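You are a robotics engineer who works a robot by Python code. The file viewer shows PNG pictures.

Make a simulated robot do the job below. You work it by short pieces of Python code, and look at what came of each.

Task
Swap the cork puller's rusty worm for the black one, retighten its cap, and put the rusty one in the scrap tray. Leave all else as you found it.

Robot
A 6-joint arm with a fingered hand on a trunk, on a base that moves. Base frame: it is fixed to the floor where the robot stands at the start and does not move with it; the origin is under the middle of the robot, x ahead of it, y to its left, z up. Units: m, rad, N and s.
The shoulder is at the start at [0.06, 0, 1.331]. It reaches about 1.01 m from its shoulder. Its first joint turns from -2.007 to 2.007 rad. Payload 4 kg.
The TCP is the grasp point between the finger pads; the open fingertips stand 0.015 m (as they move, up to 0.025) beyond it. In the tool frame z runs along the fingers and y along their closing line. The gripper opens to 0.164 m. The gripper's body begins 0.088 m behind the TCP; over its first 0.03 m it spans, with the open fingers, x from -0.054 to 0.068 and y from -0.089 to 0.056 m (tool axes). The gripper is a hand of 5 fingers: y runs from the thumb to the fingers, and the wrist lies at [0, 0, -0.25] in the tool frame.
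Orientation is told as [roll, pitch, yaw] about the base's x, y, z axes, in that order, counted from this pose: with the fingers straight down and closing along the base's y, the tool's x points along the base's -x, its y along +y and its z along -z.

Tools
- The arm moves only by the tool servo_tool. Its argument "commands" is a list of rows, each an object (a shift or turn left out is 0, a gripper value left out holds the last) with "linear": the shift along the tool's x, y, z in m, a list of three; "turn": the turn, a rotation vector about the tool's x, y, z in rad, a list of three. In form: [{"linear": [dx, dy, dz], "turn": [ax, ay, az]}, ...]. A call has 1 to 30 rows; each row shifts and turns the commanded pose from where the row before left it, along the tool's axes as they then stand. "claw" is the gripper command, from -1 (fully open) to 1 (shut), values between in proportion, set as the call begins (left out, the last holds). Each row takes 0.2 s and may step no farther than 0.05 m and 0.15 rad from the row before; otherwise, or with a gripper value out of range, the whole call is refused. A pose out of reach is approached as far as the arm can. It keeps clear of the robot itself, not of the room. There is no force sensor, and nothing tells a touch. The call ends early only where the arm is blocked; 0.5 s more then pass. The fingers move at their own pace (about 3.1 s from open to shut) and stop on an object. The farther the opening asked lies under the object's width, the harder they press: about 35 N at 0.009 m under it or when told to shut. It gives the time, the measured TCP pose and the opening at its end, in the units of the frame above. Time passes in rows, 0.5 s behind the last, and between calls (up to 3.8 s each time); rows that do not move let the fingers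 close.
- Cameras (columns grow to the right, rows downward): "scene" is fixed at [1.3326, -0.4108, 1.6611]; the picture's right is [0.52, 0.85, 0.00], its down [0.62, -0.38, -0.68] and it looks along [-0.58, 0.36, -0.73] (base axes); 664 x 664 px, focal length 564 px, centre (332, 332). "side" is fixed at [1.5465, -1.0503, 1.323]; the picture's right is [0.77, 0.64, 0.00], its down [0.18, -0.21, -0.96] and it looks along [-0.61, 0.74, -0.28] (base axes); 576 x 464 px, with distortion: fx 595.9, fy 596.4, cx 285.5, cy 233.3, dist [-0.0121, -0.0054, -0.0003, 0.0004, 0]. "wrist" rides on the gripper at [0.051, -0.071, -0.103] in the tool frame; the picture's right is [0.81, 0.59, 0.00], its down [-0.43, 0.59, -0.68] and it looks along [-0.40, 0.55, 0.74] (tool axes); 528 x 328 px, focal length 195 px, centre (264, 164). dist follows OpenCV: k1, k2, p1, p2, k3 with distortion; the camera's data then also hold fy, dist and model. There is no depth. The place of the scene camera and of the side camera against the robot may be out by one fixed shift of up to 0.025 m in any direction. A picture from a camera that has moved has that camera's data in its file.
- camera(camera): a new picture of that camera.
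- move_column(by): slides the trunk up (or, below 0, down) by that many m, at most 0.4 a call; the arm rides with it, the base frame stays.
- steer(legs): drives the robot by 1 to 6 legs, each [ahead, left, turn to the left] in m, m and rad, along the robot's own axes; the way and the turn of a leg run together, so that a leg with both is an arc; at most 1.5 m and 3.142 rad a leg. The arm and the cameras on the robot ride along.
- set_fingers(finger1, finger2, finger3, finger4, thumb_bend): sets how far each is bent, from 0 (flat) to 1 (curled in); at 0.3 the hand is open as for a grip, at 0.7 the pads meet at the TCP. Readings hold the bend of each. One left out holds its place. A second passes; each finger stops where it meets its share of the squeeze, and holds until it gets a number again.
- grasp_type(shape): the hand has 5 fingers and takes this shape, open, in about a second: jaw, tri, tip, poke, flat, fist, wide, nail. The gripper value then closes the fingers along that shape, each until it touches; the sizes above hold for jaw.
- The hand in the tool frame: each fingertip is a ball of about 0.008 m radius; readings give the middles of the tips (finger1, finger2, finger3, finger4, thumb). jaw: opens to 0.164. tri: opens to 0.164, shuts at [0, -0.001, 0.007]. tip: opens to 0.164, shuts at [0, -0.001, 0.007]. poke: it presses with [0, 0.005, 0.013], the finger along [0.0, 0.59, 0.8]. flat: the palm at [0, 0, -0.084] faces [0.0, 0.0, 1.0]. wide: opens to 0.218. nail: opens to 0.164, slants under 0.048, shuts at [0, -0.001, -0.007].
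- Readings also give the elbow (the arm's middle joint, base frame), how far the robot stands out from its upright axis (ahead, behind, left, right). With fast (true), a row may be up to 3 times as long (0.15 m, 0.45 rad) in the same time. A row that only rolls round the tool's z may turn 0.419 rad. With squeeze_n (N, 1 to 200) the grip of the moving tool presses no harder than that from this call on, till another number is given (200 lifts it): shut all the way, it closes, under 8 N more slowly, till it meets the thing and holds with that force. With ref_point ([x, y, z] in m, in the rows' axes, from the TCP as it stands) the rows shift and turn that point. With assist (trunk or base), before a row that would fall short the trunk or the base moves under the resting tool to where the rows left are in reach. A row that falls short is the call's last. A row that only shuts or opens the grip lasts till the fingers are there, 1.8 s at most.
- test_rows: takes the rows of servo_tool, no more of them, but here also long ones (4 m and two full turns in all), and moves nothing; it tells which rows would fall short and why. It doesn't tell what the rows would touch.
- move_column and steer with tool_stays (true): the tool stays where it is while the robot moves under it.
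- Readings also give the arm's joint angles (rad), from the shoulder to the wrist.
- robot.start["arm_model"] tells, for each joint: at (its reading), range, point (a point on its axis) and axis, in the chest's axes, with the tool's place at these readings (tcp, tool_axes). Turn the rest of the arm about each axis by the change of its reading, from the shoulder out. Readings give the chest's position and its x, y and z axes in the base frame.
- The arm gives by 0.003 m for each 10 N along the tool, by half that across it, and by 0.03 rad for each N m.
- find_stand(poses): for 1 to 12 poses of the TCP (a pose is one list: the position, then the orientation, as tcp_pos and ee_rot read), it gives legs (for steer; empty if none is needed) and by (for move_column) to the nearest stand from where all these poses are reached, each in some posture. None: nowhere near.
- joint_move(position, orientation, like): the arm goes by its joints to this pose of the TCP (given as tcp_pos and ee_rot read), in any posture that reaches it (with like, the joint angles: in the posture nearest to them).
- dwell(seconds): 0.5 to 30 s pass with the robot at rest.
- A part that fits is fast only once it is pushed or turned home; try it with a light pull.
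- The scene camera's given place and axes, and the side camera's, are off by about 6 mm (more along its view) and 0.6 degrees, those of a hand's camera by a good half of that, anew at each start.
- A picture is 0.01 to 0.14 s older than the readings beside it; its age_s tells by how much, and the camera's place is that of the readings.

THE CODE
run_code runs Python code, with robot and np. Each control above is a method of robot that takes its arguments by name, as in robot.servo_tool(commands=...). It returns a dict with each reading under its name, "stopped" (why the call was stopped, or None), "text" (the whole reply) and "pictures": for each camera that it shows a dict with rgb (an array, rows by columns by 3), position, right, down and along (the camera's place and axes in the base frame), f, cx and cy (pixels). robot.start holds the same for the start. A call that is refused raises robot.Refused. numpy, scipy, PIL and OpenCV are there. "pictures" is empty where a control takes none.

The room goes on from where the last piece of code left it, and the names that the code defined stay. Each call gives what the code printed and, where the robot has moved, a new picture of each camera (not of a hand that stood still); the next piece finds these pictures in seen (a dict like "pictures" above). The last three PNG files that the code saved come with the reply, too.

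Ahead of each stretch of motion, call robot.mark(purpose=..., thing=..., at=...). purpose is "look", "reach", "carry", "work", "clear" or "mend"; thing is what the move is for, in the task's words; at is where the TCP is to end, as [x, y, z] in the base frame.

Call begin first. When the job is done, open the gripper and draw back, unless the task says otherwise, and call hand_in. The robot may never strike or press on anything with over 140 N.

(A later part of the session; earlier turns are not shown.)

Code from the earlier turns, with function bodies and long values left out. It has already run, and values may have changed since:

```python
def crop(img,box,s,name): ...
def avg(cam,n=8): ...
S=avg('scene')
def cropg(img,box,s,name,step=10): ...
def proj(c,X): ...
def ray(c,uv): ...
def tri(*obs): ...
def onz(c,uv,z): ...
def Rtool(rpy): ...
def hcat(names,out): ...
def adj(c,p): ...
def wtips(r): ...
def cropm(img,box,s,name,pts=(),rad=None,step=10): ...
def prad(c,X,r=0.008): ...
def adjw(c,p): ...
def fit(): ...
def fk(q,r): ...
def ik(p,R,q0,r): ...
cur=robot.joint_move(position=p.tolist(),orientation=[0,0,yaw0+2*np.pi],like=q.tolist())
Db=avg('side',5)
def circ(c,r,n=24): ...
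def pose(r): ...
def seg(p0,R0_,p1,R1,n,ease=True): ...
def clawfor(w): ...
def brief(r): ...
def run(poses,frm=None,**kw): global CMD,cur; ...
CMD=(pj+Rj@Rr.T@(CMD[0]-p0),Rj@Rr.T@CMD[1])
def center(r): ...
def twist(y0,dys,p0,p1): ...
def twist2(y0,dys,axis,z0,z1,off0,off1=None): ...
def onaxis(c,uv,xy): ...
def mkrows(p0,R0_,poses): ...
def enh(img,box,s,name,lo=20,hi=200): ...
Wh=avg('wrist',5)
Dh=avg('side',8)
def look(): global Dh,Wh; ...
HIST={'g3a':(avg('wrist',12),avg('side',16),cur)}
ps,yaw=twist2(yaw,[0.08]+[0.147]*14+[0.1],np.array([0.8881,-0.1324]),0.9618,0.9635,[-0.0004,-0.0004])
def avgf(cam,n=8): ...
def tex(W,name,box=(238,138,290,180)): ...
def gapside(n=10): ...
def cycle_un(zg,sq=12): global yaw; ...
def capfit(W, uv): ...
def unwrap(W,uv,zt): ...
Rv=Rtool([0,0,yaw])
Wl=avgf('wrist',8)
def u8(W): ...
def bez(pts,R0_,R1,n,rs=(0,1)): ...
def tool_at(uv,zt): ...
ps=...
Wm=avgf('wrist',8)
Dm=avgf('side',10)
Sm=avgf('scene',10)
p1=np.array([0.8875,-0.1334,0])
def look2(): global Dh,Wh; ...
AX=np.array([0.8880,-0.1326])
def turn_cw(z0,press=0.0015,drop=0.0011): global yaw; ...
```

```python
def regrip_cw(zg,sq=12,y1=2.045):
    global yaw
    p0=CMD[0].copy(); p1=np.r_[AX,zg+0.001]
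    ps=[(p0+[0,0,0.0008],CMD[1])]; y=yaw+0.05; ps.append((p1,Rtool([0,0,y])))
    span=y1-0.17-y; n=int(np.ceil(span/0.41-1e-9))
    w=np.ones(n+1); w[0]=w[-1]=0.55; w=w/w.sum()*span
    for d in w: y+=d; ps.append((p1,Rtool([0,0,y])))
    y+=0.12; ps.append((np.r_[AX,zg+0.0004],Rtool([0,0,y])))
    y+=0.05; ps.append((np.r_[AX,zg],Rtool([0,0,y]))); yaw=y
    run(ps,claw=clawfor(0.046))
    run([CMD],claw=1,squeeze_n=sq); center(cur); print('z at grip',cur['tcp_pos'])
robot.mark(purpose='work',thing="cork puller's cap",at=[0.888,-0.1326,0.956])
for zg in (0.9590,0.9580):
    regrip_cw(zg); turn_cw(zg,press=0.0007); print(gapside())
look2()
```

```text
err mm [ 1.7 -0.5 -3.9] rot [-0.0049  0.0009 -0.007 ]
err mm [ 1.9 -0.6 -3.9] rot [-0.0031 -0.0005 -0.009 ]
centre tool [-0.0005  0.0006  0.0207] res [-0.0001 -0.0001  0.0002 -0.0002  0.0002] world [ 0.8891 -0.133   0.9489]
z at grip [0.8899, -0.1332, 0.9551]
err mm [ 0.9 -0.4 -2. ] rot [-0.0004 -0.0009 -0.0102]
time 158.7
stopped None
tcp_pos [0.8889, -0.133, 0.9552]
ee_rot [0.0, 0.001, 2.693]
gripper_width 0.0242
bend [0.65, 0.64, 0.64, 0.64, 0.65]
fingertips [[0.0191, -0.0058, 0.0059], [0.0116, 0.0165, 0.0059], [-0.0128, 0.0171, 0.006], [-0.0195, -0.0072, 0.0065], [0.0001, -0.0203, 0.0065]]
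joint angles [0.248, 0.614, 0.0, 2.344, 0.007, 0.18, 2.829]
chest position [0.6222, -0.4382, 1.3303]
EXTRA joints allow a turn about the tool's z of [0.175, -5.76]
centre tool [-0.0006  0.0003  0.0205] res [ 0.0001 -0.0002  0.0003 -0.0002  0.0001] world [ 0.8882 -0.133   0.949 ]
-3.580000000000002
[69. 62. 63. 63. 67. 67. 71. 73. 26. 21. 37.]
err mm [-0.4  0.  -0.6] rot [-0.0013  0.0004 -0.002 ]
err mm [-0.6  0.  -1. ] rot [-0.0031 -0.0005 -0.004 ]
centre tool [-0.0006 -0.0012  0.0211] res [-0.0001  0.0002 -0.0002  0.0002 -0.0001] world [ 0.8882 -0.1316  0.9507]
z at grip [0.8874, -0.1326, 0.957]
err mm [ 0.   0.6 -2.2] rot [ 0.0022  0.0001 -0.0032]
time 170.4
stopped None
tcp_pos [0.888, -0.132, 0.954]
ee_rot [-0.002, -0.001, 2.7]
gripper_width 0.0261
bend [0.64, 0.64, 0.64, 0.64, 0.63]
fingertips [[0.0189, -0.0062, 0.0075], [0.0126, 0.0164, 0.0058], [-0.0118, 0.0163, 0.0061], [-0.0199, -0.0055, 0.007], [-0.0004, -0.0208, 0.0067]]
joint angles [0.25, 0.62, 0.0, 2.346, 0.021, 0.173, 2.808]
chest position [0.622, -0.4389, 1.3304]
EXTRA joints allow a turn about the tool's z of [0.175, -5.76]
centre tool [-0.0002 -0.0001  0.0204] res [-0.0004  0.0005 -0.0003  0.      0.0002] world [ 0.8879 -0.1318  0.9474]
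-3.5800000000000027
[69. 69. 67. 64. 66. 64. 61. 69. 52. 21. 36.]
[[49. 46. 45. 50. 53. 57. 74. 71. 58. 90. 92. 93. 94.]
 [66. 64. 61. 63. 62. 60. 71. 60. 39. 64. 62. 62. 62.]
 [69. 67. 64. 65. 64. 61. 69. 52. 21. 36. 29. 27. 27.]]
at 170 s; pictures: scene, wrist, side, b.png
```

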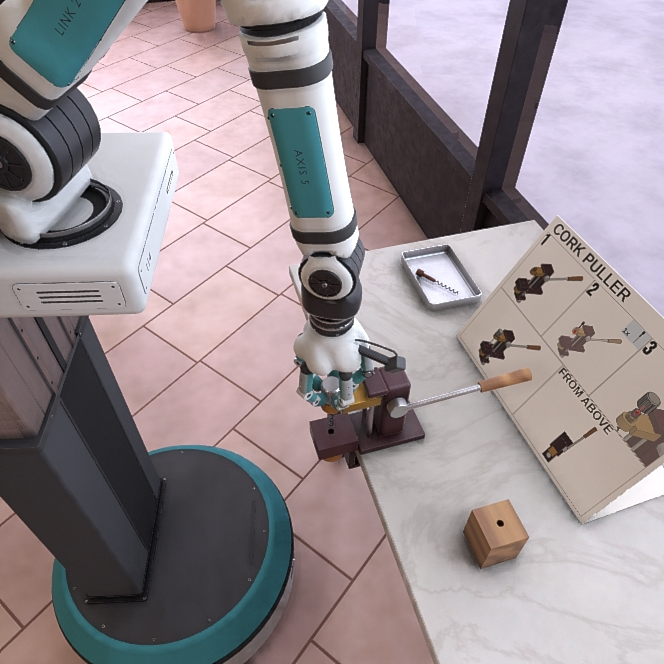

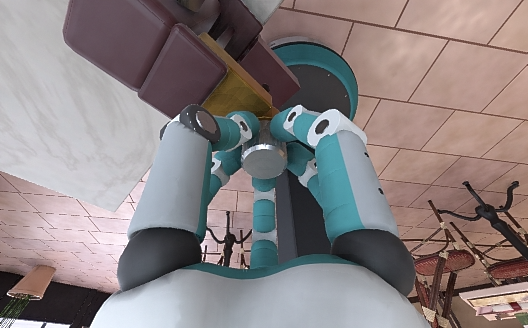

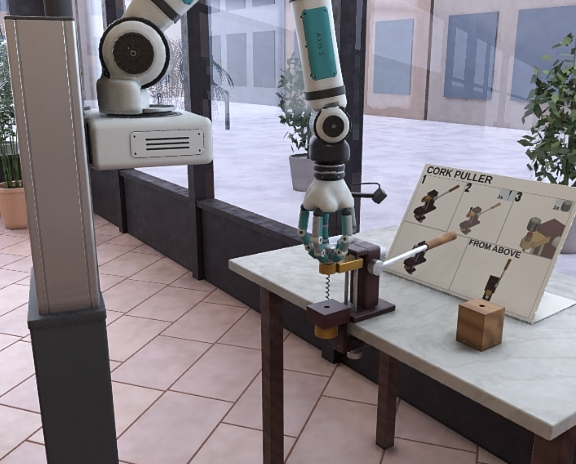

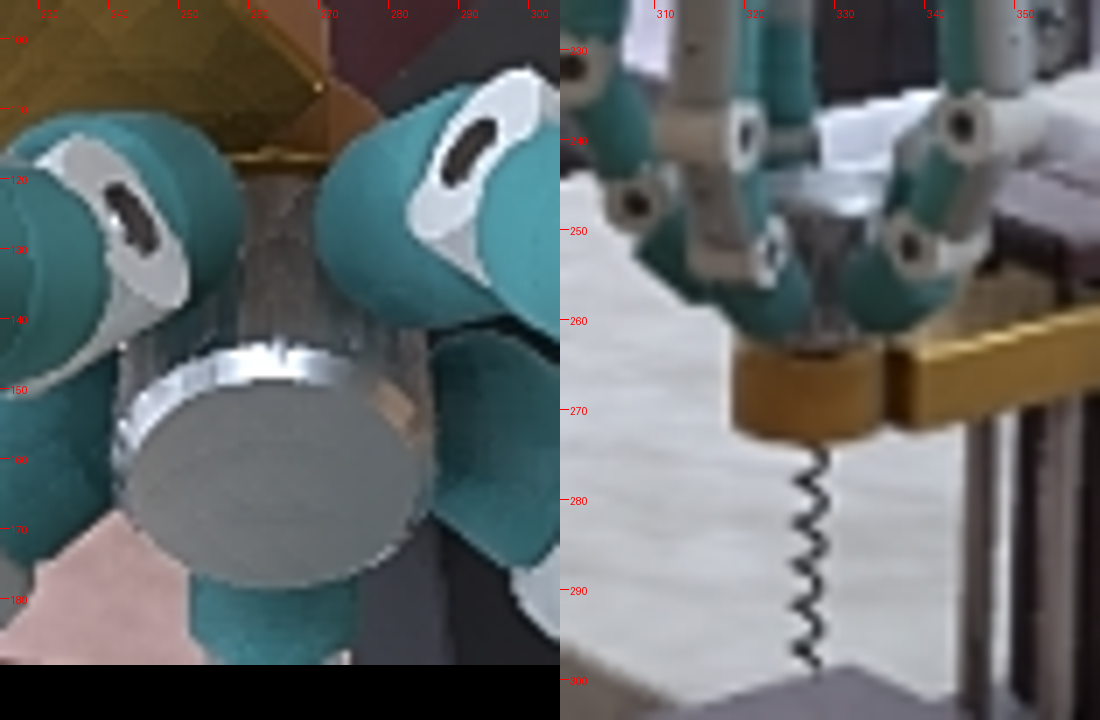

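```python
def lag(r):
    t=np.array(r['fingertips']); c=center(r)
    a=np.degrees(np.arctan2(t[:4,1]-c[1],t[:4,0]-c[0]))
    return ((a-np.array([-18,54,126,198])+180)%360-180)
def roll(total,step=0.25,dz=0.0,**kw):
    global yaw
    n=max(1,int(np.ceil(abs(total)/step-1e-9))); ps=[]; p=CMD[0].copy()
    if dz:
        yaw+=np.sign(total)*0.1; total-=np.sign(total)*0.1; p=p+[0,0,dz]; ps.append((p,Rtool([0,0,yaw])))
    for i in range(n): yaw+=total/n; ps.append((p,Rtool([0,0,yaw])))
    run(ps,**kw)
    L=lag(cur); print('yaw',round(yaw,3),'read',cur['ee_rot'],'lag',L.round(0),'stopped',cur['stopped']); return L
robot.mark(purpose='work',thing="cork puller's cap",at=[0.888,-0.1326,0.9555])
regrip_cw(0.957)
L=roll(-3.6,0.27,dz=-0.001); print(gapside())
while L.mean()>-8 and yaw>-3.5:
    L=roll(-min(1.02,yaw+3.58),0.21); print(gapside())
look2()
```

```text
err mm [ 1.5  0.  -2.2] rot [-0.0009 -0.0027 -0.006 ]
err mm [ 0.5 -0.2 -1.7] rot [-0.0009 -0.0005 -0.006 ]
centre tool [0.0003 0.     0.0212] res [-0.0001  0.0003 -0.0003  0.0002 -0.0001] world [ 0.8886 -0.1331  0.9488]
z at grip [0.8885, -0.1328, 0.9553]
err mm [ 0.2 -0.3 -2. ] rot [-0.003 -0.002 -0.01 ]
centre tool [0.0006 0.0006 0.0208] res [ 0.0002 -0.     -0.0002  0.0003 -0.0003] world [ 0.8888 -0.1323  0.9476]
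yaw -1.555 read [0.002, -0.003, -1.565] lag [-4.  0.  3.  1.] stopped None
[72. 70. 59. 55. 55. 54. 54. 54. 52. 31. 37.]
err mm [ 0.1  0.1 -2.3] rot [-0.0019  0.0012 -0.012 ]
centre tool [0.0006 0.0003 0.0206] res [ 0.0003 -0.     -0.0002  0.0004 -0.0005] world [ 0.8888 -0.1324  0.9475]
yaw -2.575 read [0.001, -0.002, -2.587] lag [-4.  2.  4.  1.] stopped None
[61. 60. 56. 57. 58. 58. 61. 65. 60. 29. 35.]
err mm [ 0.2 -0.5 -4. ] rot [-0.0041  0.003  -0.0052]
centre tool [ 0.0005 -0.      0.021 ] res [-0.0001 -0.0001  0.0003 -0.0005  0.0004] world [ 0.8886 -0.1333  0.9458]
yaw -3.58 read [0.005, -0.001, 2.698] lag [-3.  3.  4.  2.] stopped None
[66. 63. 61. 62. 64. 64. 66. 67. 65. 34. 35.]
[[48. 45. 48. 52. 56. 62. 70. 79. 66. 85. 91. 93. 94.]
 [61. 59. 61. 63. 64. 66. 68. 70. 49. 61. 61. 61. 62.]
 [63. 61. 62. 64. 64. 66. 67. 65. 34. 35. 29. 27. 27.]]
at 184 s; pictures: scene, wrist, side, b.png
```

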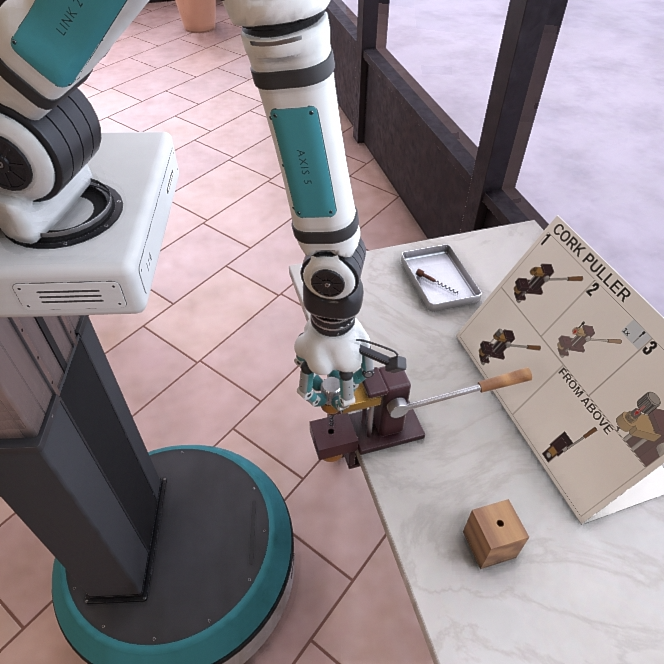

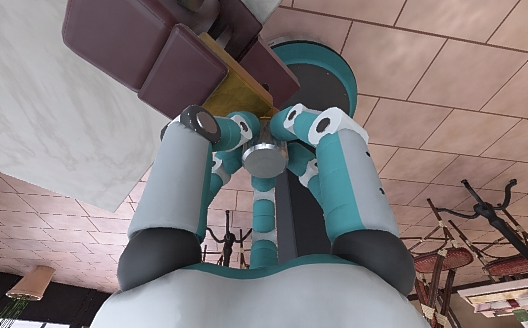

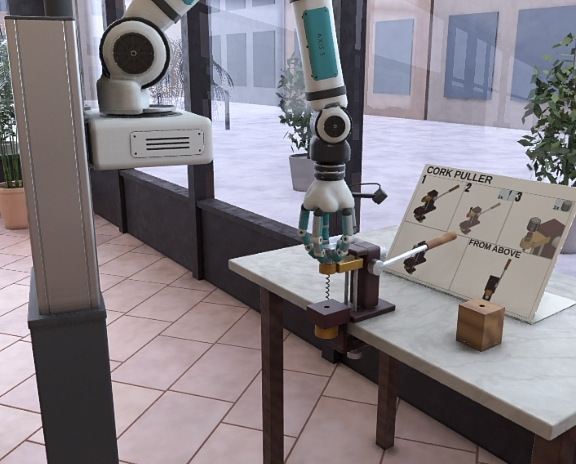

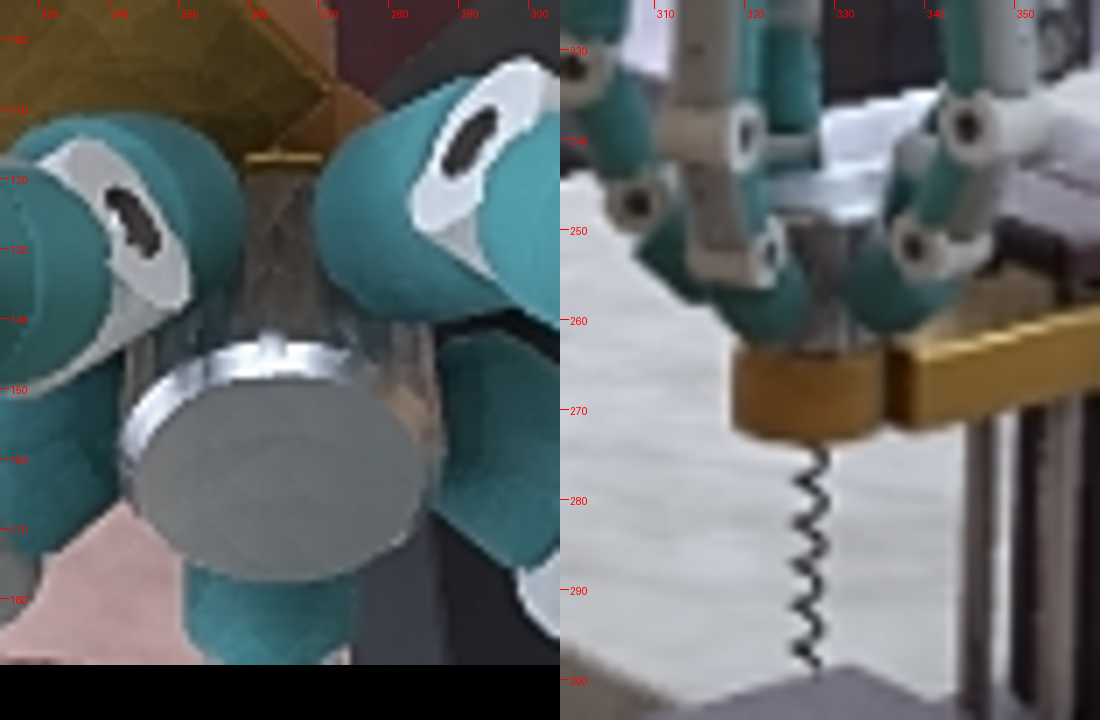

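```python
robot.mark(purpose='work',thing="cork puller's cap",at=[0.888,-0.1326,0.9555])
regrip_cw(0.957,sq=14)
L=roll(-1.6,0.2,dz=-0.0005); print(gapside())
while L.mean()>-6 and yaw>-1.8:
    L=roll(-0.7,0.18); print(gapside())
brief(cur)
look2()
```

```text
err mm [ 0.6 -0.6 -3.1] rot [-0.0036  0.0004 -0.002 ]
err mm [ 0.3 -0.7 -2.9] rot [-0.004   0.0013 -0.004 ]
centre tool [-0.0013 -0.0004  0.021 ] res [ 0.0004 -0.0007  0.0006 -0.0004  0.    ] world [ 0.8881 -0.132   0.9474]
z at grip [0.8883, -0.1333, 0.9541]
err mm [-0.4  0.  -1.6] rot [-0.0013  0.0005 -0.004 ]
centre tool [-0.0007 -0.0004  0.0203] res [ 0.0002 -0.0004  0.0004 -0.0002  0.    ] world [ 0.8884 -0.1327  0.9482]
yaw 0.445 read [-0.001, 0.001, 0.441] lag [ 1. -3. -3. -5.] stopped None
[72. 74. 70. 69. 68. 67. 65. 69. 71. 42. 37.]
err mm [-0.4  0.3 -1.8] rot [-0.0024 -0.0014 -0.    ]
centre tool [-0.0001  0.0001  0.0205] res [-0.0004  0.0003 -0.0001 -0.0001  0.0003] world [ 0.8878 -0.1323  0.9483]
yaw -0.255 read [-0.002, -0.002, -0.255] lag [-2. -2. -3. -6.] stopped None
[57. 57. 51. 50. 50. 53. 55. 55. 63. 45. 38.]
err mm [ 0.   0.6 -3. ] rot [ 0.0014 -0.0002  0.006 ]
centre tool [-0.0009 -0.0001  0.0208] res [ 0.0006 -0.0007  0.0005 -0.0003 -0.0002] world [ 0.8885 -0.1328  0.9471]
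yaw -0.955 read [0.001, 0.001, -0.949] lag [-10. -17. -17. -13.] stopped None
[121. 114.  81.  75.  72.  65.  61.  56.  60.  49.  38.]
time 195.1
stopped None
tcp_pos [0.888, -0.132, 0.9535]
ee_rot [0.001, 0.001, -0.949]
gripper_width 0.0244
bend [0.65, 0.64, 0.64, 0.64, 0.64]
fingertips [[0.0179, -0.0102, 0.0052], [0.0151, 0.0121, 0.007], [-0.0079, 0.0201, 0.0063], [-0.0214, -0.0017, 0.0067], [0.0002, -0.0207, 0.0068]]
joint angles [0.246, 0.62, 0.0, 2.344, 0.012, 0.178, 0.185]
chest position [0.6227, -0.4379, 1.3318]
EXTRA joints allow a turn about the tool's z of [2.793, -3.142]
[[ 98.  59.  48.  46.  42.  44.  48.  67.  77.  87.  92.  96.  97.]
 [112.  79.  73.  70.  64.  61.  57.  65.  63.  63.  62.  64.  64.]
 [114.  81.  75.  72.  65.  61.  56.  60.  49.  38.  30.  29.  28.]]
at 195 s; pictures: scene, wrist, side, b.png
```

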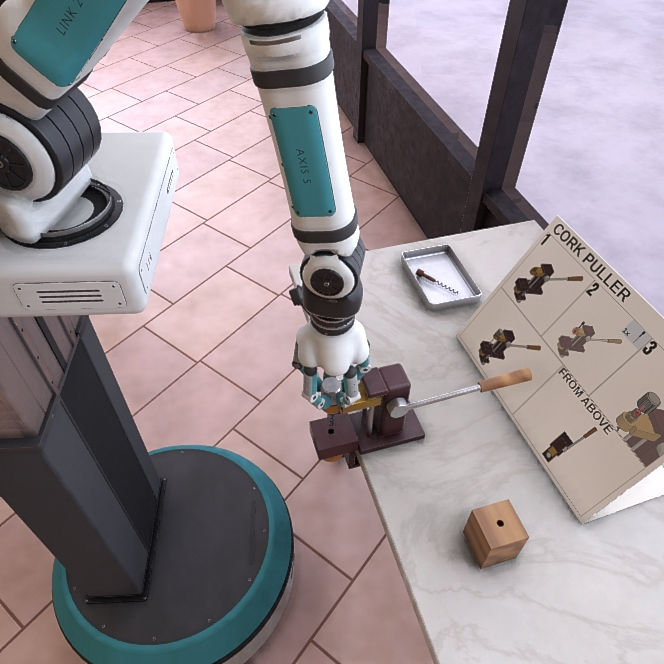

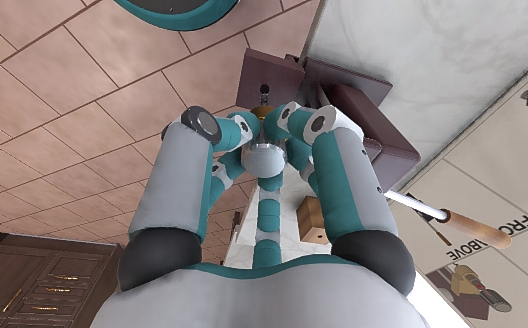

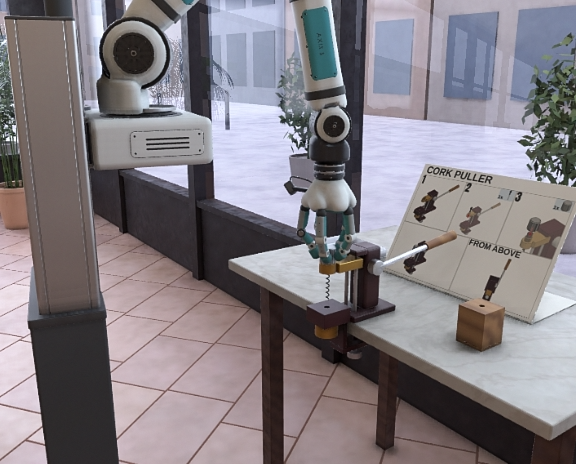

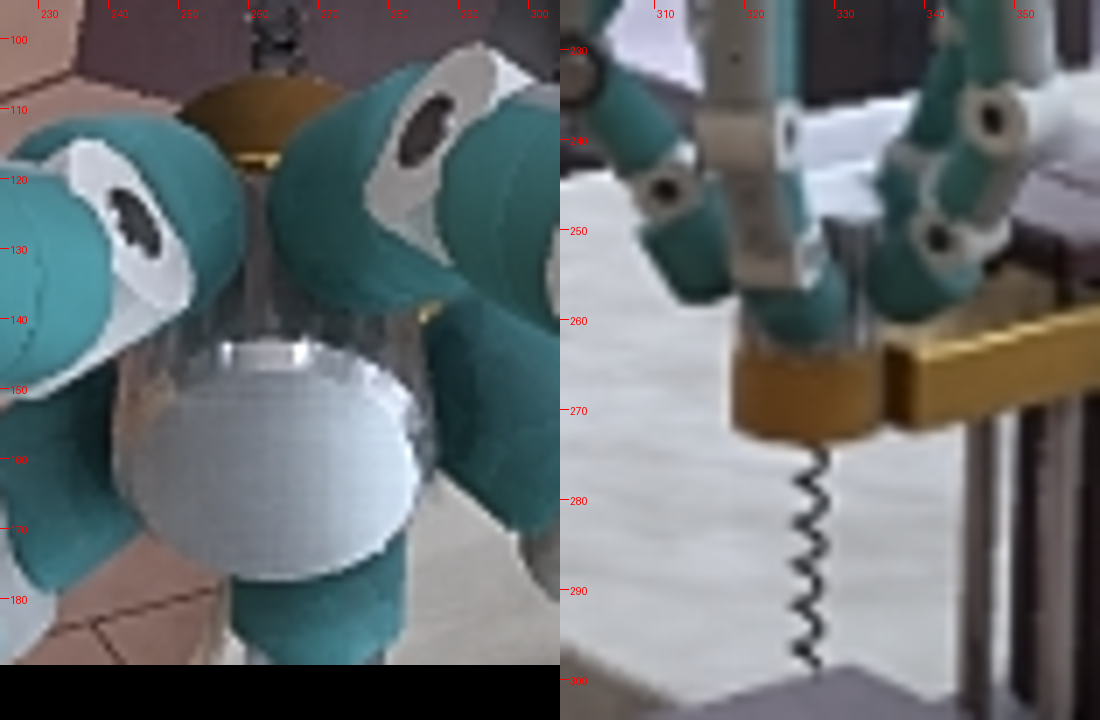

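```python
Wt0=avgf('wrist',6); St0=avgf('scene',8)
ps=[CMD]
for d in (0.06,0.12,0.12,0.12,0.12,0.12,0.1): yaw-=d; ps.append((CMD[0],Rtool([0,0,yaw])))
run(ps,claw=1,squeeze_n=200); print(lag(cur).round(0),yaw); brief(cur)
look2()
```

```text
err mm [-0.8 11.9 -3. ] rot [ 0.0049 -0.0078 -0.01  ]
centre tool [-0.0113  0.0026  0.02  ] res [-0.001   0.0004  0.     -0.0004  0.0009] world [ 0.888  -0.1322  0.9525]
[ -9. -63. -94.  81.] -1.7150000000000012
time 197.2
stopped None
tcp_pos [0.8872, -0.1207, 0.9535]
ee_rot [0.007, 0.006, -1.725]
gripper_width 0.0233
bend [0.72, 0.73, 0.72, 0.7, 0.65]
fingertips [[0.0057, -0.006, 0.0001], [0.0089, -0.0007, 0.0], [0.0057, 0.0132, -0.0006], [-0.0081, -0.0168, 0.0012], [0.0002, -0.0149, 0.004]]
joint angles [0.241, 0.623, 0.0, 2.335, 0.035, 0.171, 0.946]
chest position [0.6203, -0.4315, 1.33]
EXTRA joints allow a turn about the tool's z of [2.094, -4.014]
[[ 99.  99.  99.  99.  99. 100. 100. 102.  86.  95.  99. 101. 101.]
 [ 87.  88.  88.  88.  88.  89.  88.  89.  67.  68.  67.  67.  67.]
 [ 86.  86.  87.  86.  86.  87.  85.  82.  52.  41.  33.  30.  30.]]
at 197 s; pictures: scene, wrist, side, b.png
```

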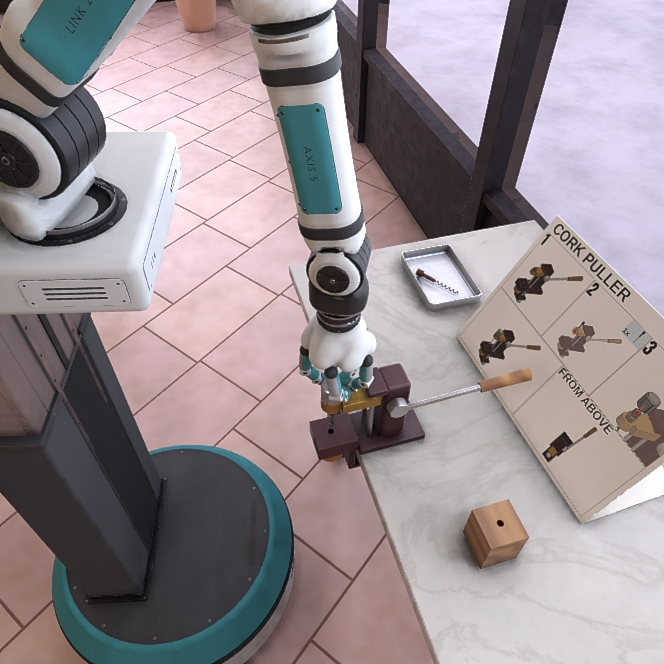

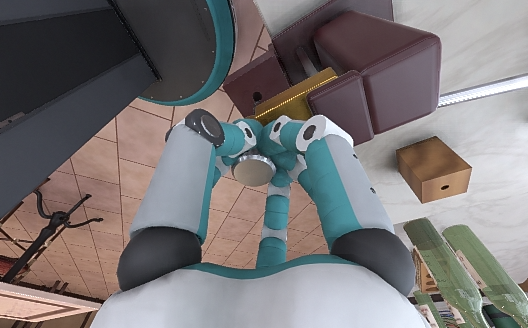

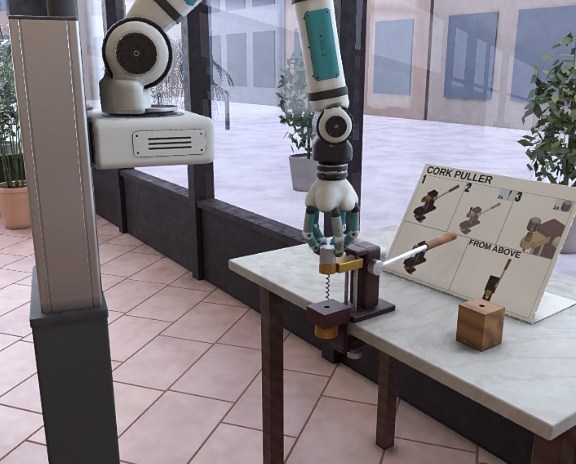

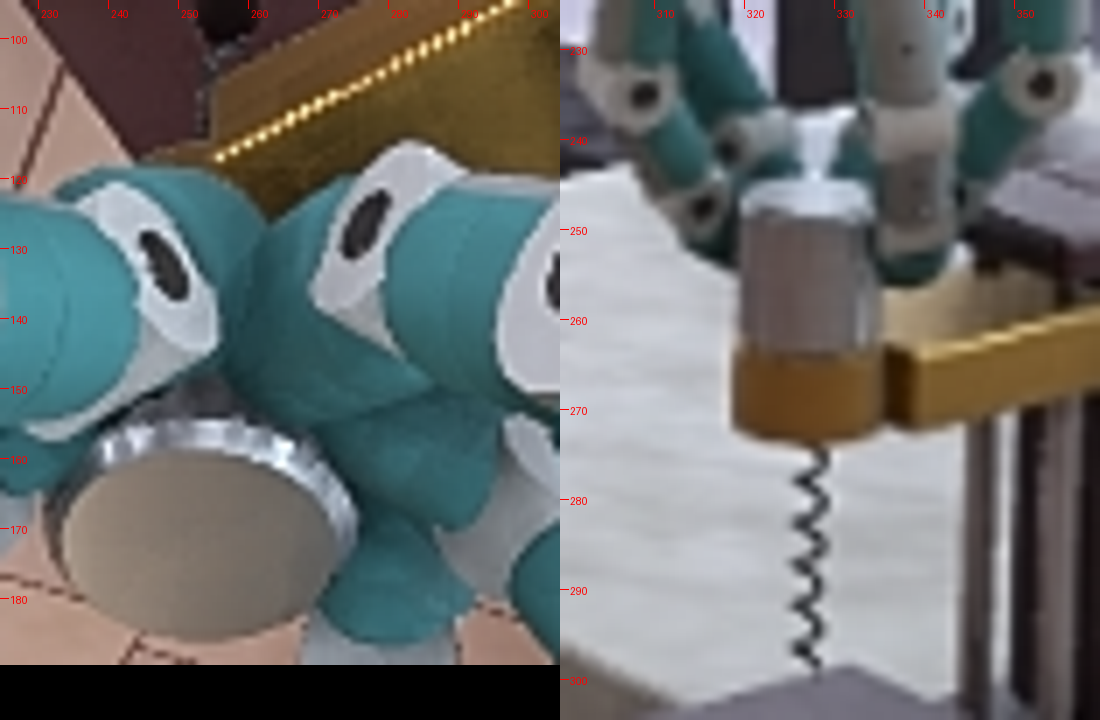

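```python
robot.mark(purpose='mend',thing="cork puller's cap",at=[0.888,-0.1326,0.9555])
run([CMD,CMD,CMD],claw=clawfor(0.046)); brief(cur); center(cur)
K1=(avgf('wrist',24),avgf('scene',16),avgf('side',16),cur)
enh(u8(K1[0]),(232,100,296,184),12,'a.png',40,190)
cropg(u8(K1[1]),(310,368,352,420),14,'c1.png'); cropg(u8(K1[2]),(308,235,348,285),14,'c2.png'); hcat(['c1.png','c2.png'],'b.png')
```

```text
err mm [ 0.9 -2.  -2.8] rot [ 0.     0.    -0.007]
time 199.3
stopped None
tcp_pos [0.8889, -0.1346, 0.9537]
ee_rot [0.0, 0.0, -1.722]
gripper_width 0.0461
bend [0.59, 0.59, 0.59, 0.59, 0.59]
fingertips [[0.0301, -0.0096, 0.0063], [0.0182, 0.0247, 0.0065], [-0.0183, 0.0251, 0.0074], [-0.0289, -0.01, 0.0067], [-0.0003, -0.0311, 0.0073]]
joint angles [0.25, 0.618, 0.0, 2.344, 0.003, 0.178, 0.962]
chest position [0.6219, -0.4377, 1.3299]
EXTRA joints allow a turn about the tool's z of [2.094, -4.014]
centre tool [ 0.0003 -0.0001  0.031 ] res [ 0.0003 -0.0004  0.0004 -0.0002 -0.    ] world [ 0.8888 -0.1343  0.9469]
at 199 s; pictures: scene, wrist, side, a.png, b.png
```

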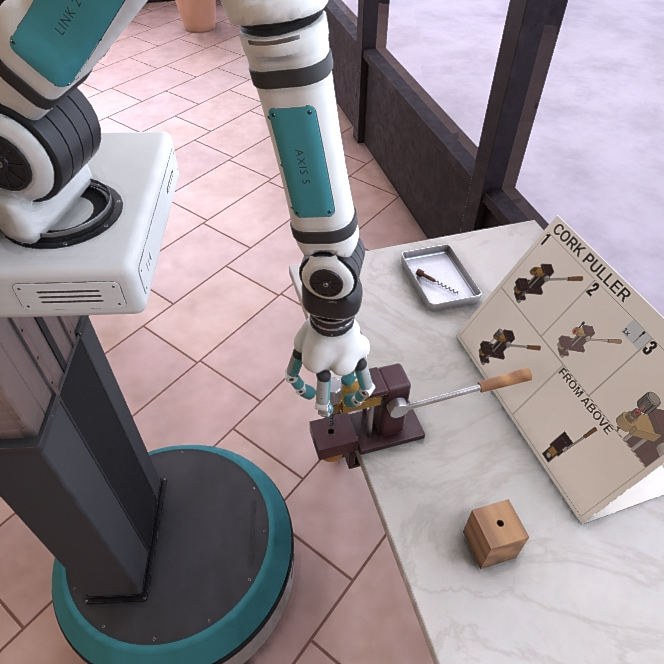

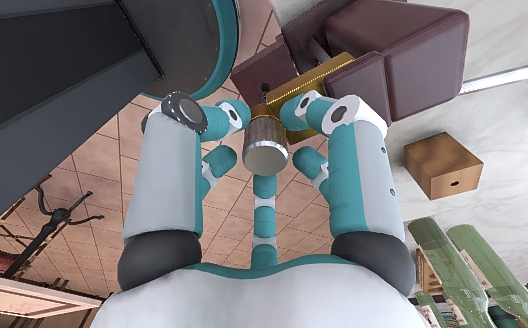

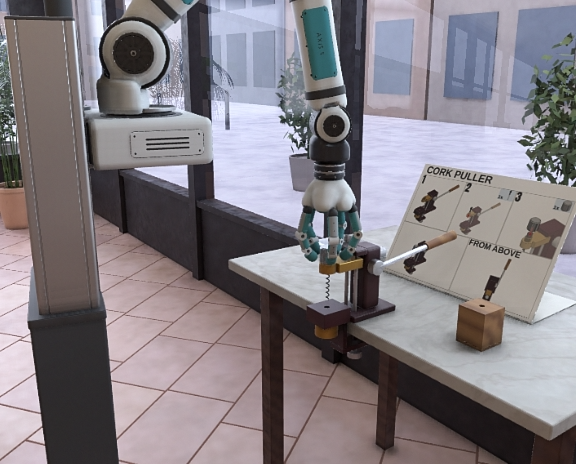

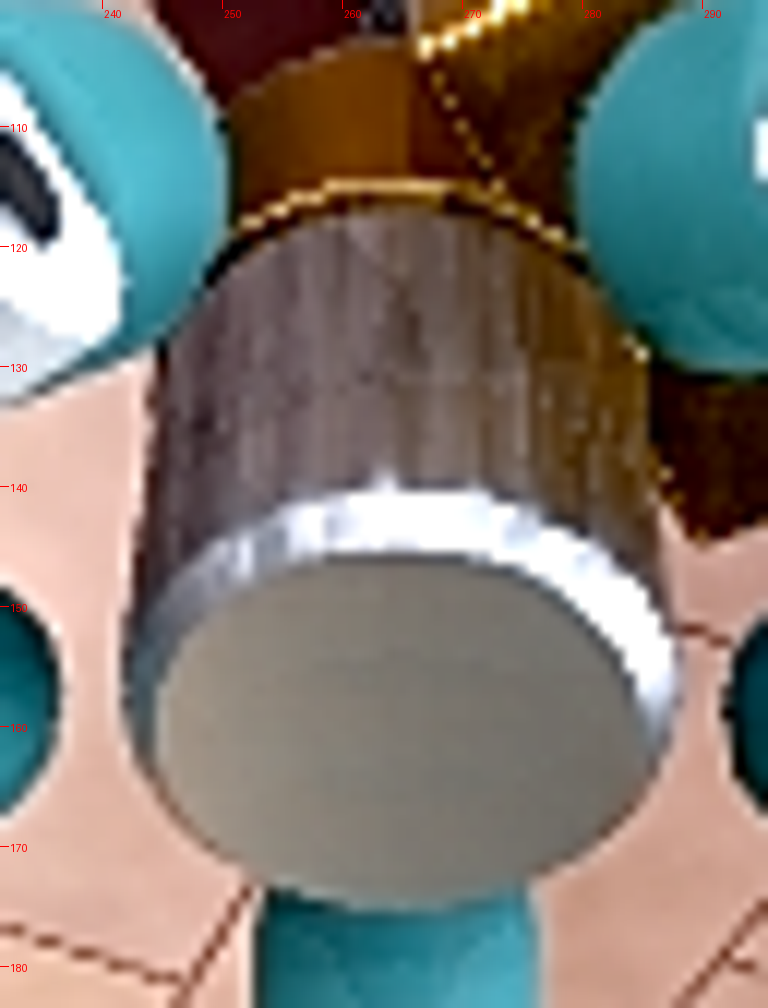

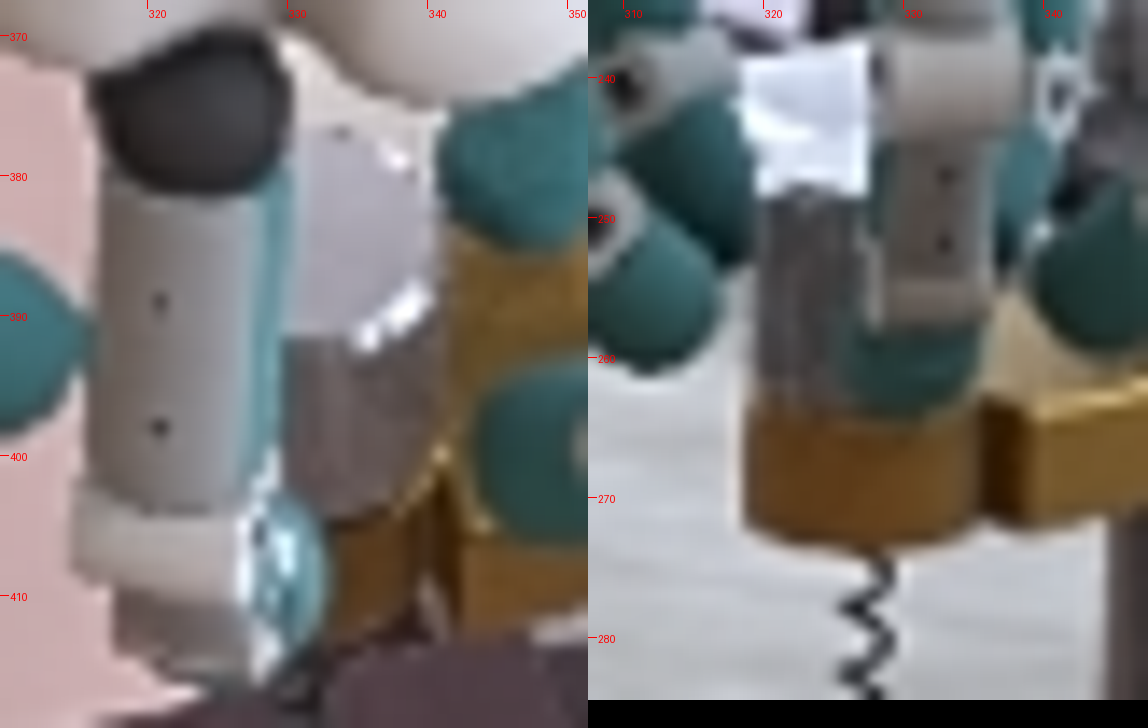

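```python
robot.mark(purpose='work',thing="cork puller's cap",at=[0.888,-0.1326,0.9555])
yawK=yaw
run([(np.r_[AX+[-0.0003,0.0005],0.9565],CMD[1])]*4,claw=clawfor(0.022)); print(cur['gripper_width'],lag(cur).round(0),cur['ee_rot'])
for k in range(2):
    L=roll(-0.3,0.1); print(cur['tcp_pos'],cur['gripper_width'],cur['fingertips'])
    if np.abs(np.array(cur['tcp_pos'][:2])-CMD[0][:2]).max()>0.006: break
look2()
```

```text
err mm [ 1.1 -2.1 -1.7] rot [-0.0017  0.0023 -0.007 ]
centre tool [ 0.0011 -0.0003  0.02  ] res [-0.0003  0.0002 -0.     -0.0002  0.0003] world [ 0.8887 -0.1331  0.9489]
0.0285 [1. 4. 2. 0.] [-0.002, -0.002, -1.722]
err mm [ 0.  -2.5 -3.7] rot [-0.0023  0.0044  0.01  ]
centre tool [ 0.0019 -0.0003  0.0199] res [-0.0006  0.0004 -0.0001 -0.0003  0.0006] world [ 0.8882 -0.1328  0.9476]
yaw -2.015 read [-0.003, -0.004, -2.005] lag [-12.  -9.  -8. -10.] stopped None
[0.8877, -0.1346, 0.9528] 0.0284 [[0.0186, -0.0099, 0.0051], [0.0163, 0.014, 0.0051], [-0.0073, 0.0173, 0.0048], [-0.0175, -0.0031, 0.0053], [-0.0002, -0.0206, 0.0059]]
err mm [ 1.9 -0.1 -3.2] rot [-0.0064  0.0004  0.02  ]
centre tool [-0.0005 -0.0002  0.02  ] res [-0.0002 -0.0002  0.0004 -0.0004  0.0004] world [ 0.8891 -0.1324  0.9489]
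yaw -2.315 read [0.004, -0.005, -2.295] lag [-21. -20. -19. -21.] stopped None
[0.8896, -0.1322, 0.9533] 0.028 [[0.015, -0.0125, 0.0032], [0.0159, 0.011, 0.0037], [-0.0064, 0.0193, 0.0046], [-0.02, 0.0007, 0.0045], [-0.0002, -0.0206, 0.0059]]
[[ 95.  56.  47.  45.  44.  45.  55.  79.  77.  88.  93.  95.  96.]
 [115.  80.  73.  71.  66.  60.  61.  73.  61.  63.  63.  63.  64.]
 [118.  83.  76.  73.  67.  61.  60.  68.  47.  38.  31.  28.  28.]]
at 204 s; pictures: scene, wrist, side, b.png
```

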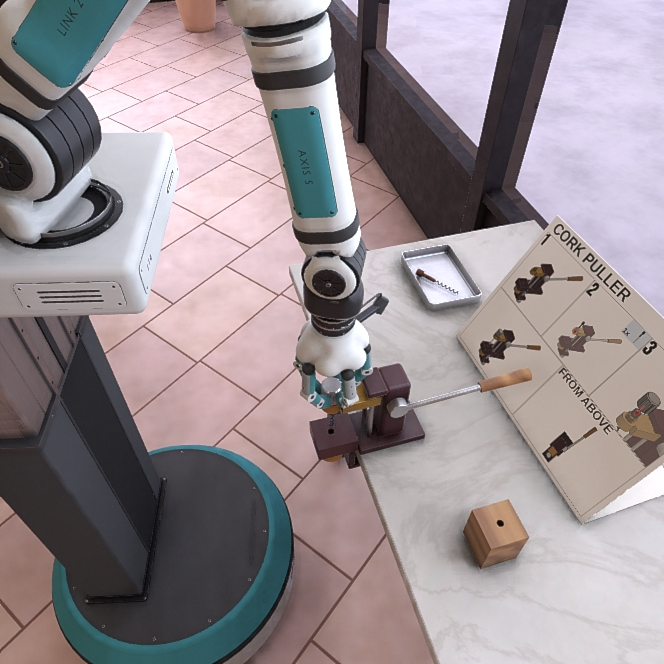

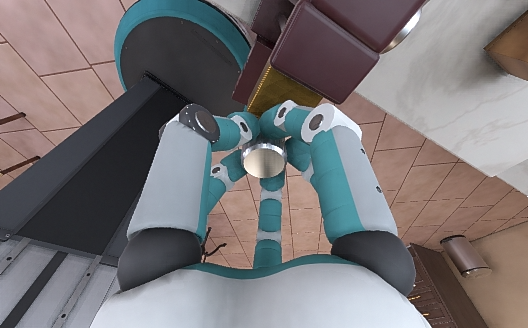

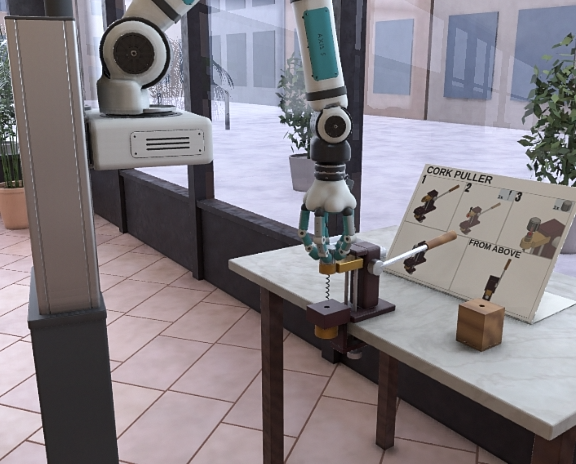

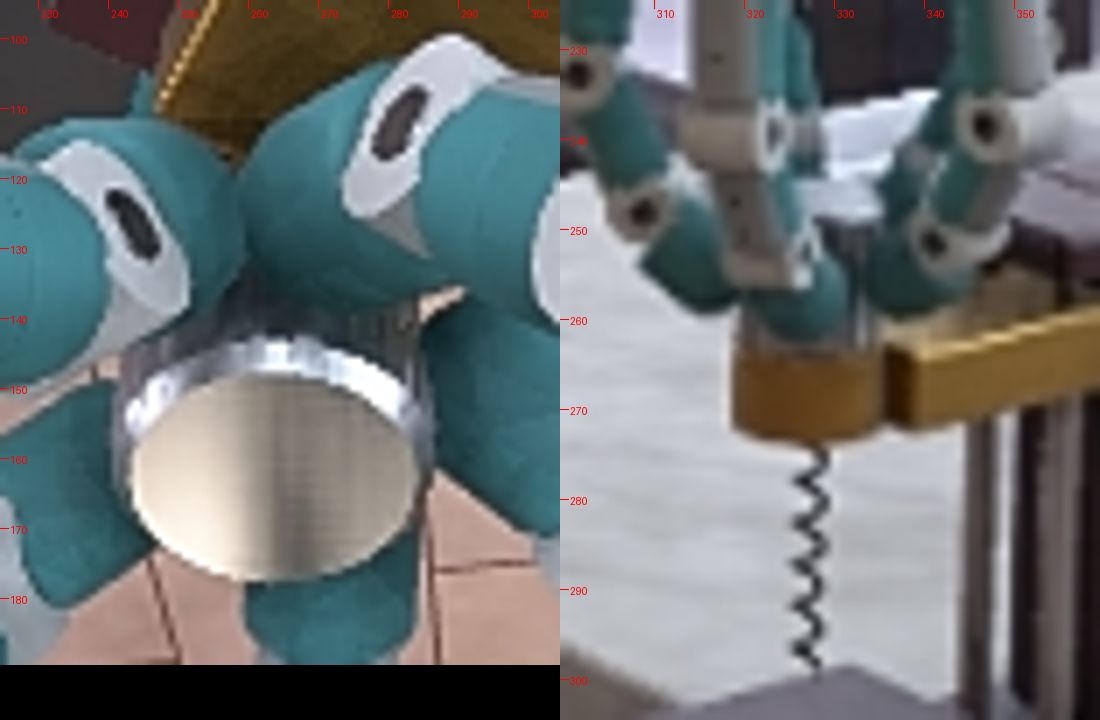

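```python
robot.mark(purpose='look',thing="cork puller's cap",at=[0.888,-0.1326,0.9555])
ps=[CMD,CMD]; P_=np.r_[AX,0.9565]
for d in (0.1,0.14,0.14,0.14,0.08): yaw+=d; ps.append((P_,Rtool([0,0,yaw])))
run(ps,claw=clawfor(0.046)); print(cur['tcp_pos'],cur['ee_rot'],yaw,yawK)
K2=(avgf('wrist',24),avgf('scene',16),avgf('side',16),cur)
enh(u8(K1[0]),(236,110,294,182),10,'c1.png',40,190); enh(u8(K2[0]),(236,110,294,182),10,'c2.png',40,190); hcat(['c1.png','c2.png'],'a.png')
cropg(u8(K1[1]),(322,370,348,412),20,'c1.png'); cropg(u8(K2[1]),(322,370,348,412),20,'c2.png'); hcat(['c1.png','c2.png'],'b.png')
```

```text
err mm [ 0.7  0.4 -2.8] rot [-0.0046  0.0027 -0.008 ]
[0.8887, -0.1322, 0.9537] [-0.002, -0.005, -1.723] -1.7150000000000012 -1.7150000000000012
at 207 s; pictures: scene, wrist, side, a.png, b.png
```

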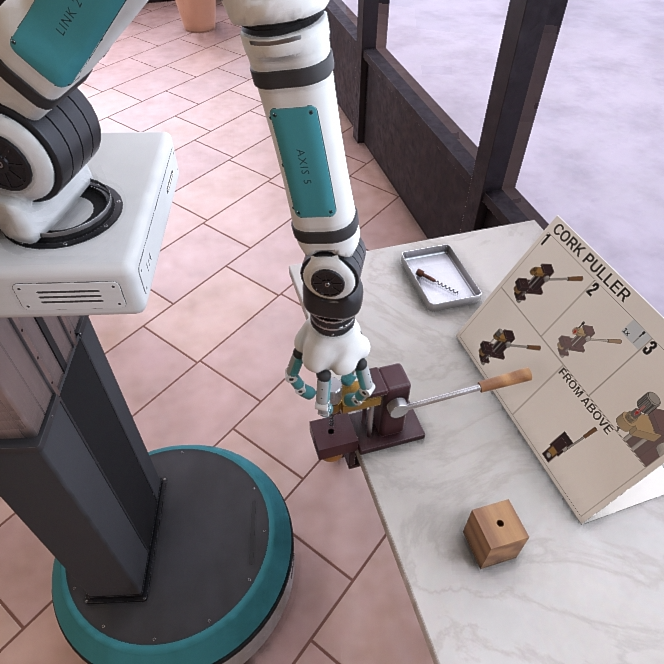

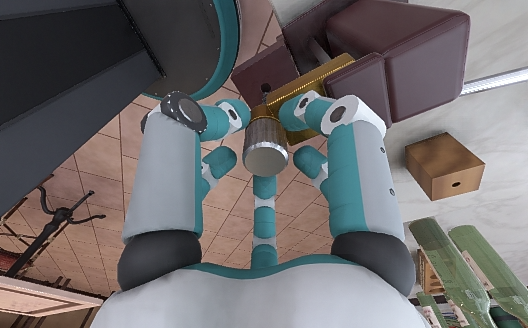

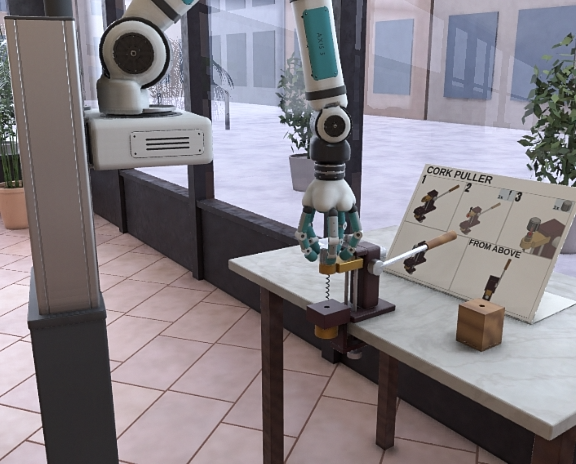

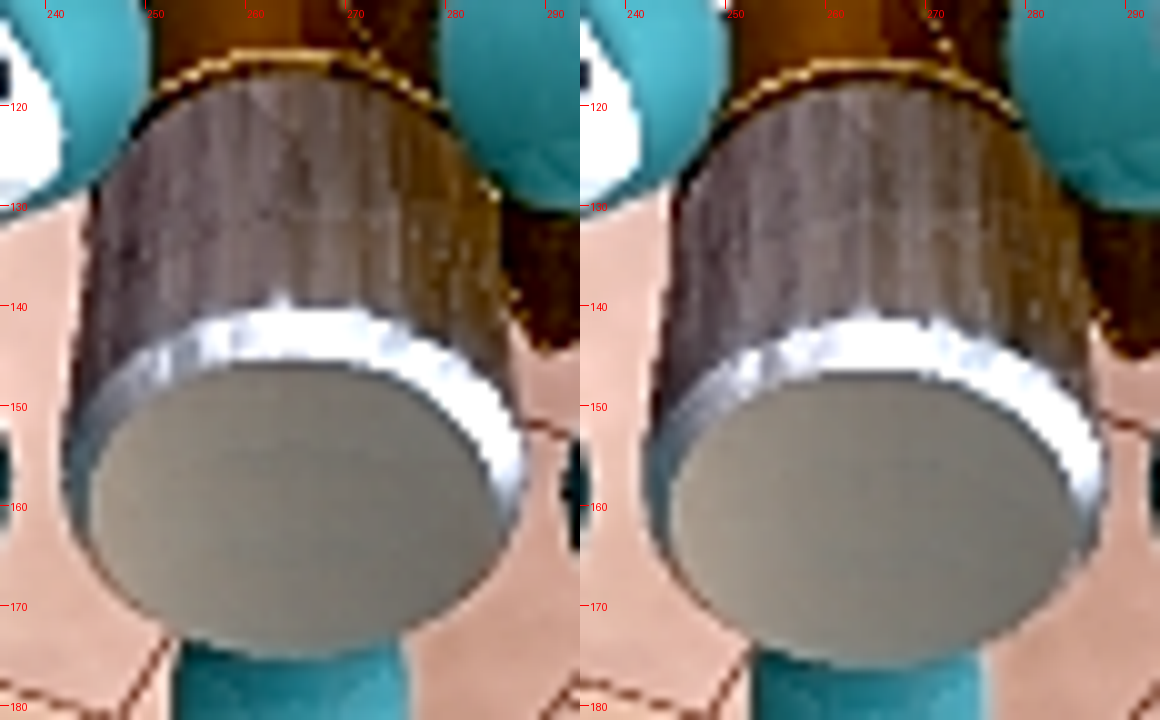

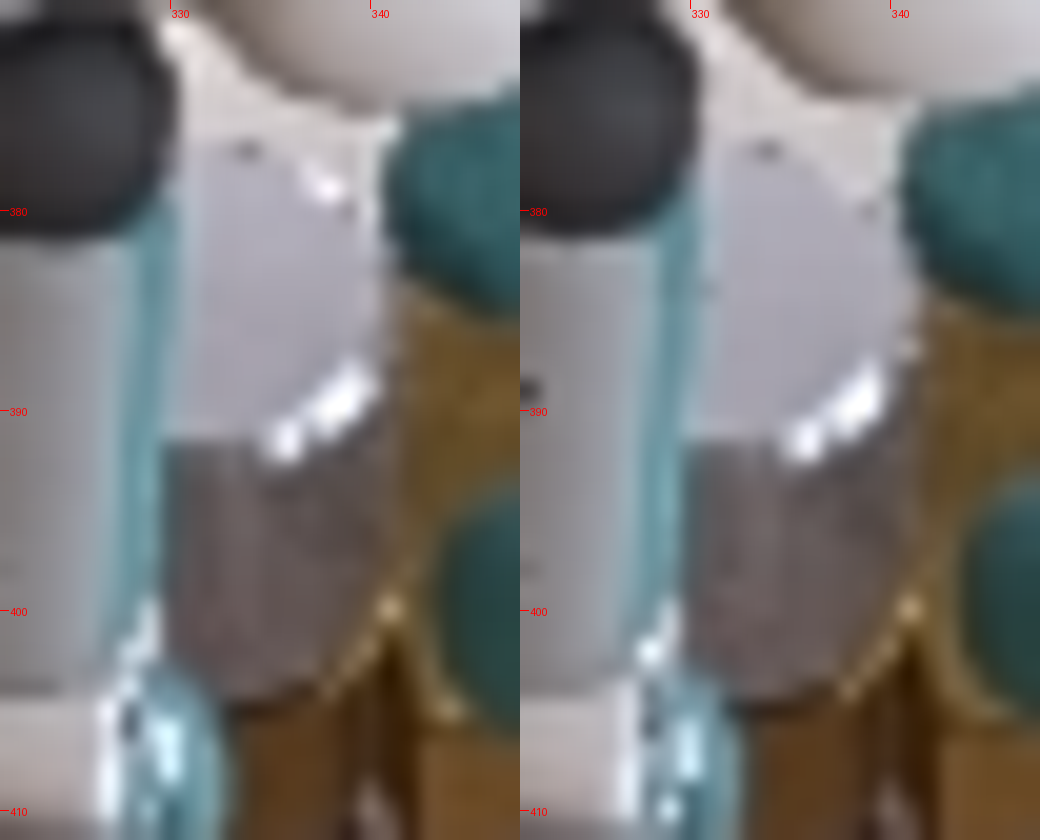

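```python
Rk=CMD[1]; p0=CMD[0].copy()
END=np.array([0.93,-0.24,1.10])
robot.mark(purpose='clear',thing="cork puller's cap",at=END.tolist())
run([(p0+[0,0,dz],Rk) for dz in (0.005,0.016,0.032)])
run(bez([CMD[0],CMD[0]+[0,0,0.08],END],Rk,Rk,11),claw=-1); brief(cur)
Se=avgf('scene',10); De=avgf('side',10)
cropg(Db['rgb'],(300,232,400,340),6,'c1.png'); cropg(u8(De),(300,232,400,340),6,'c2.png'); hcat(['c1.png','c2.png'],'a.png')
cropg(S['rgb'],(290,225,560,580),2.3,'c1.png',step=50); cropg(u8(Se),(290,225,560,580),2.3,'c2.png',step=50); hcat(['c1.png','c2.png'],'b.png')
cropg(Db['rgb'],(312,240,342,305),14,'c1.png'); cropg(u8(De),(312,240,342,305),14,'c2.png'); hcat(['c1.png','c2.png'],'c.png')
print(Db['rgb'][244:268,324:332,2].mean(1).round(0)); print(De['rgb'][244:268,324:332,2].mean(1).round(0))
```

```text
err mm [-0.1 -0.3 -2.2] rot [-0.0046  0.0027 -0.008 ]
err mm [ 0.2 -0.2 -1.8] rot [-0.0037  0.0026 -0.008 ]
time 210.9
stopped None
tcp_pos [0.9302, -0.2402, 1.0982]
ee_rot [-0.002, -0.004, -1.723]
gripper_width 0.164
bend [0.29, 0.3, 0.3, 0.3, 0.3]
fingertips [[0.0863, -0.0284, 0.0077], [0.0534, 0.0733, 0.0068], [-0.0529, 0.0729, 0.0075], [-0.085, -0.0278, 0.0066], [0.0, -0.09, 0.0079]]
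joint angles [0.581, 0.113, 0.0, 2.499, -0.002, 0.532, 0.637]
chest position [0.6215, -0.4389, 1.3312]
EXTRA joints allow a turn about the tool's z of [2.269, -3.665]
[240. 240. 240. 242. 217. 135.  98.  92.  92.  91.  90.  89.  88.  90.
  90.  90.  91.  92.  91.  88.  52.  42.  33.  30.]
[240. 242. 242. 243. 220. 135.  95.  91.  90.  89.  88.  86.  86.  86.
  88.  88.  88.  87.  85.  81.  51.  41.  33.  30.]
at 211 s; pictures: scene, wrist, side, a.png, b.png, c.png
```

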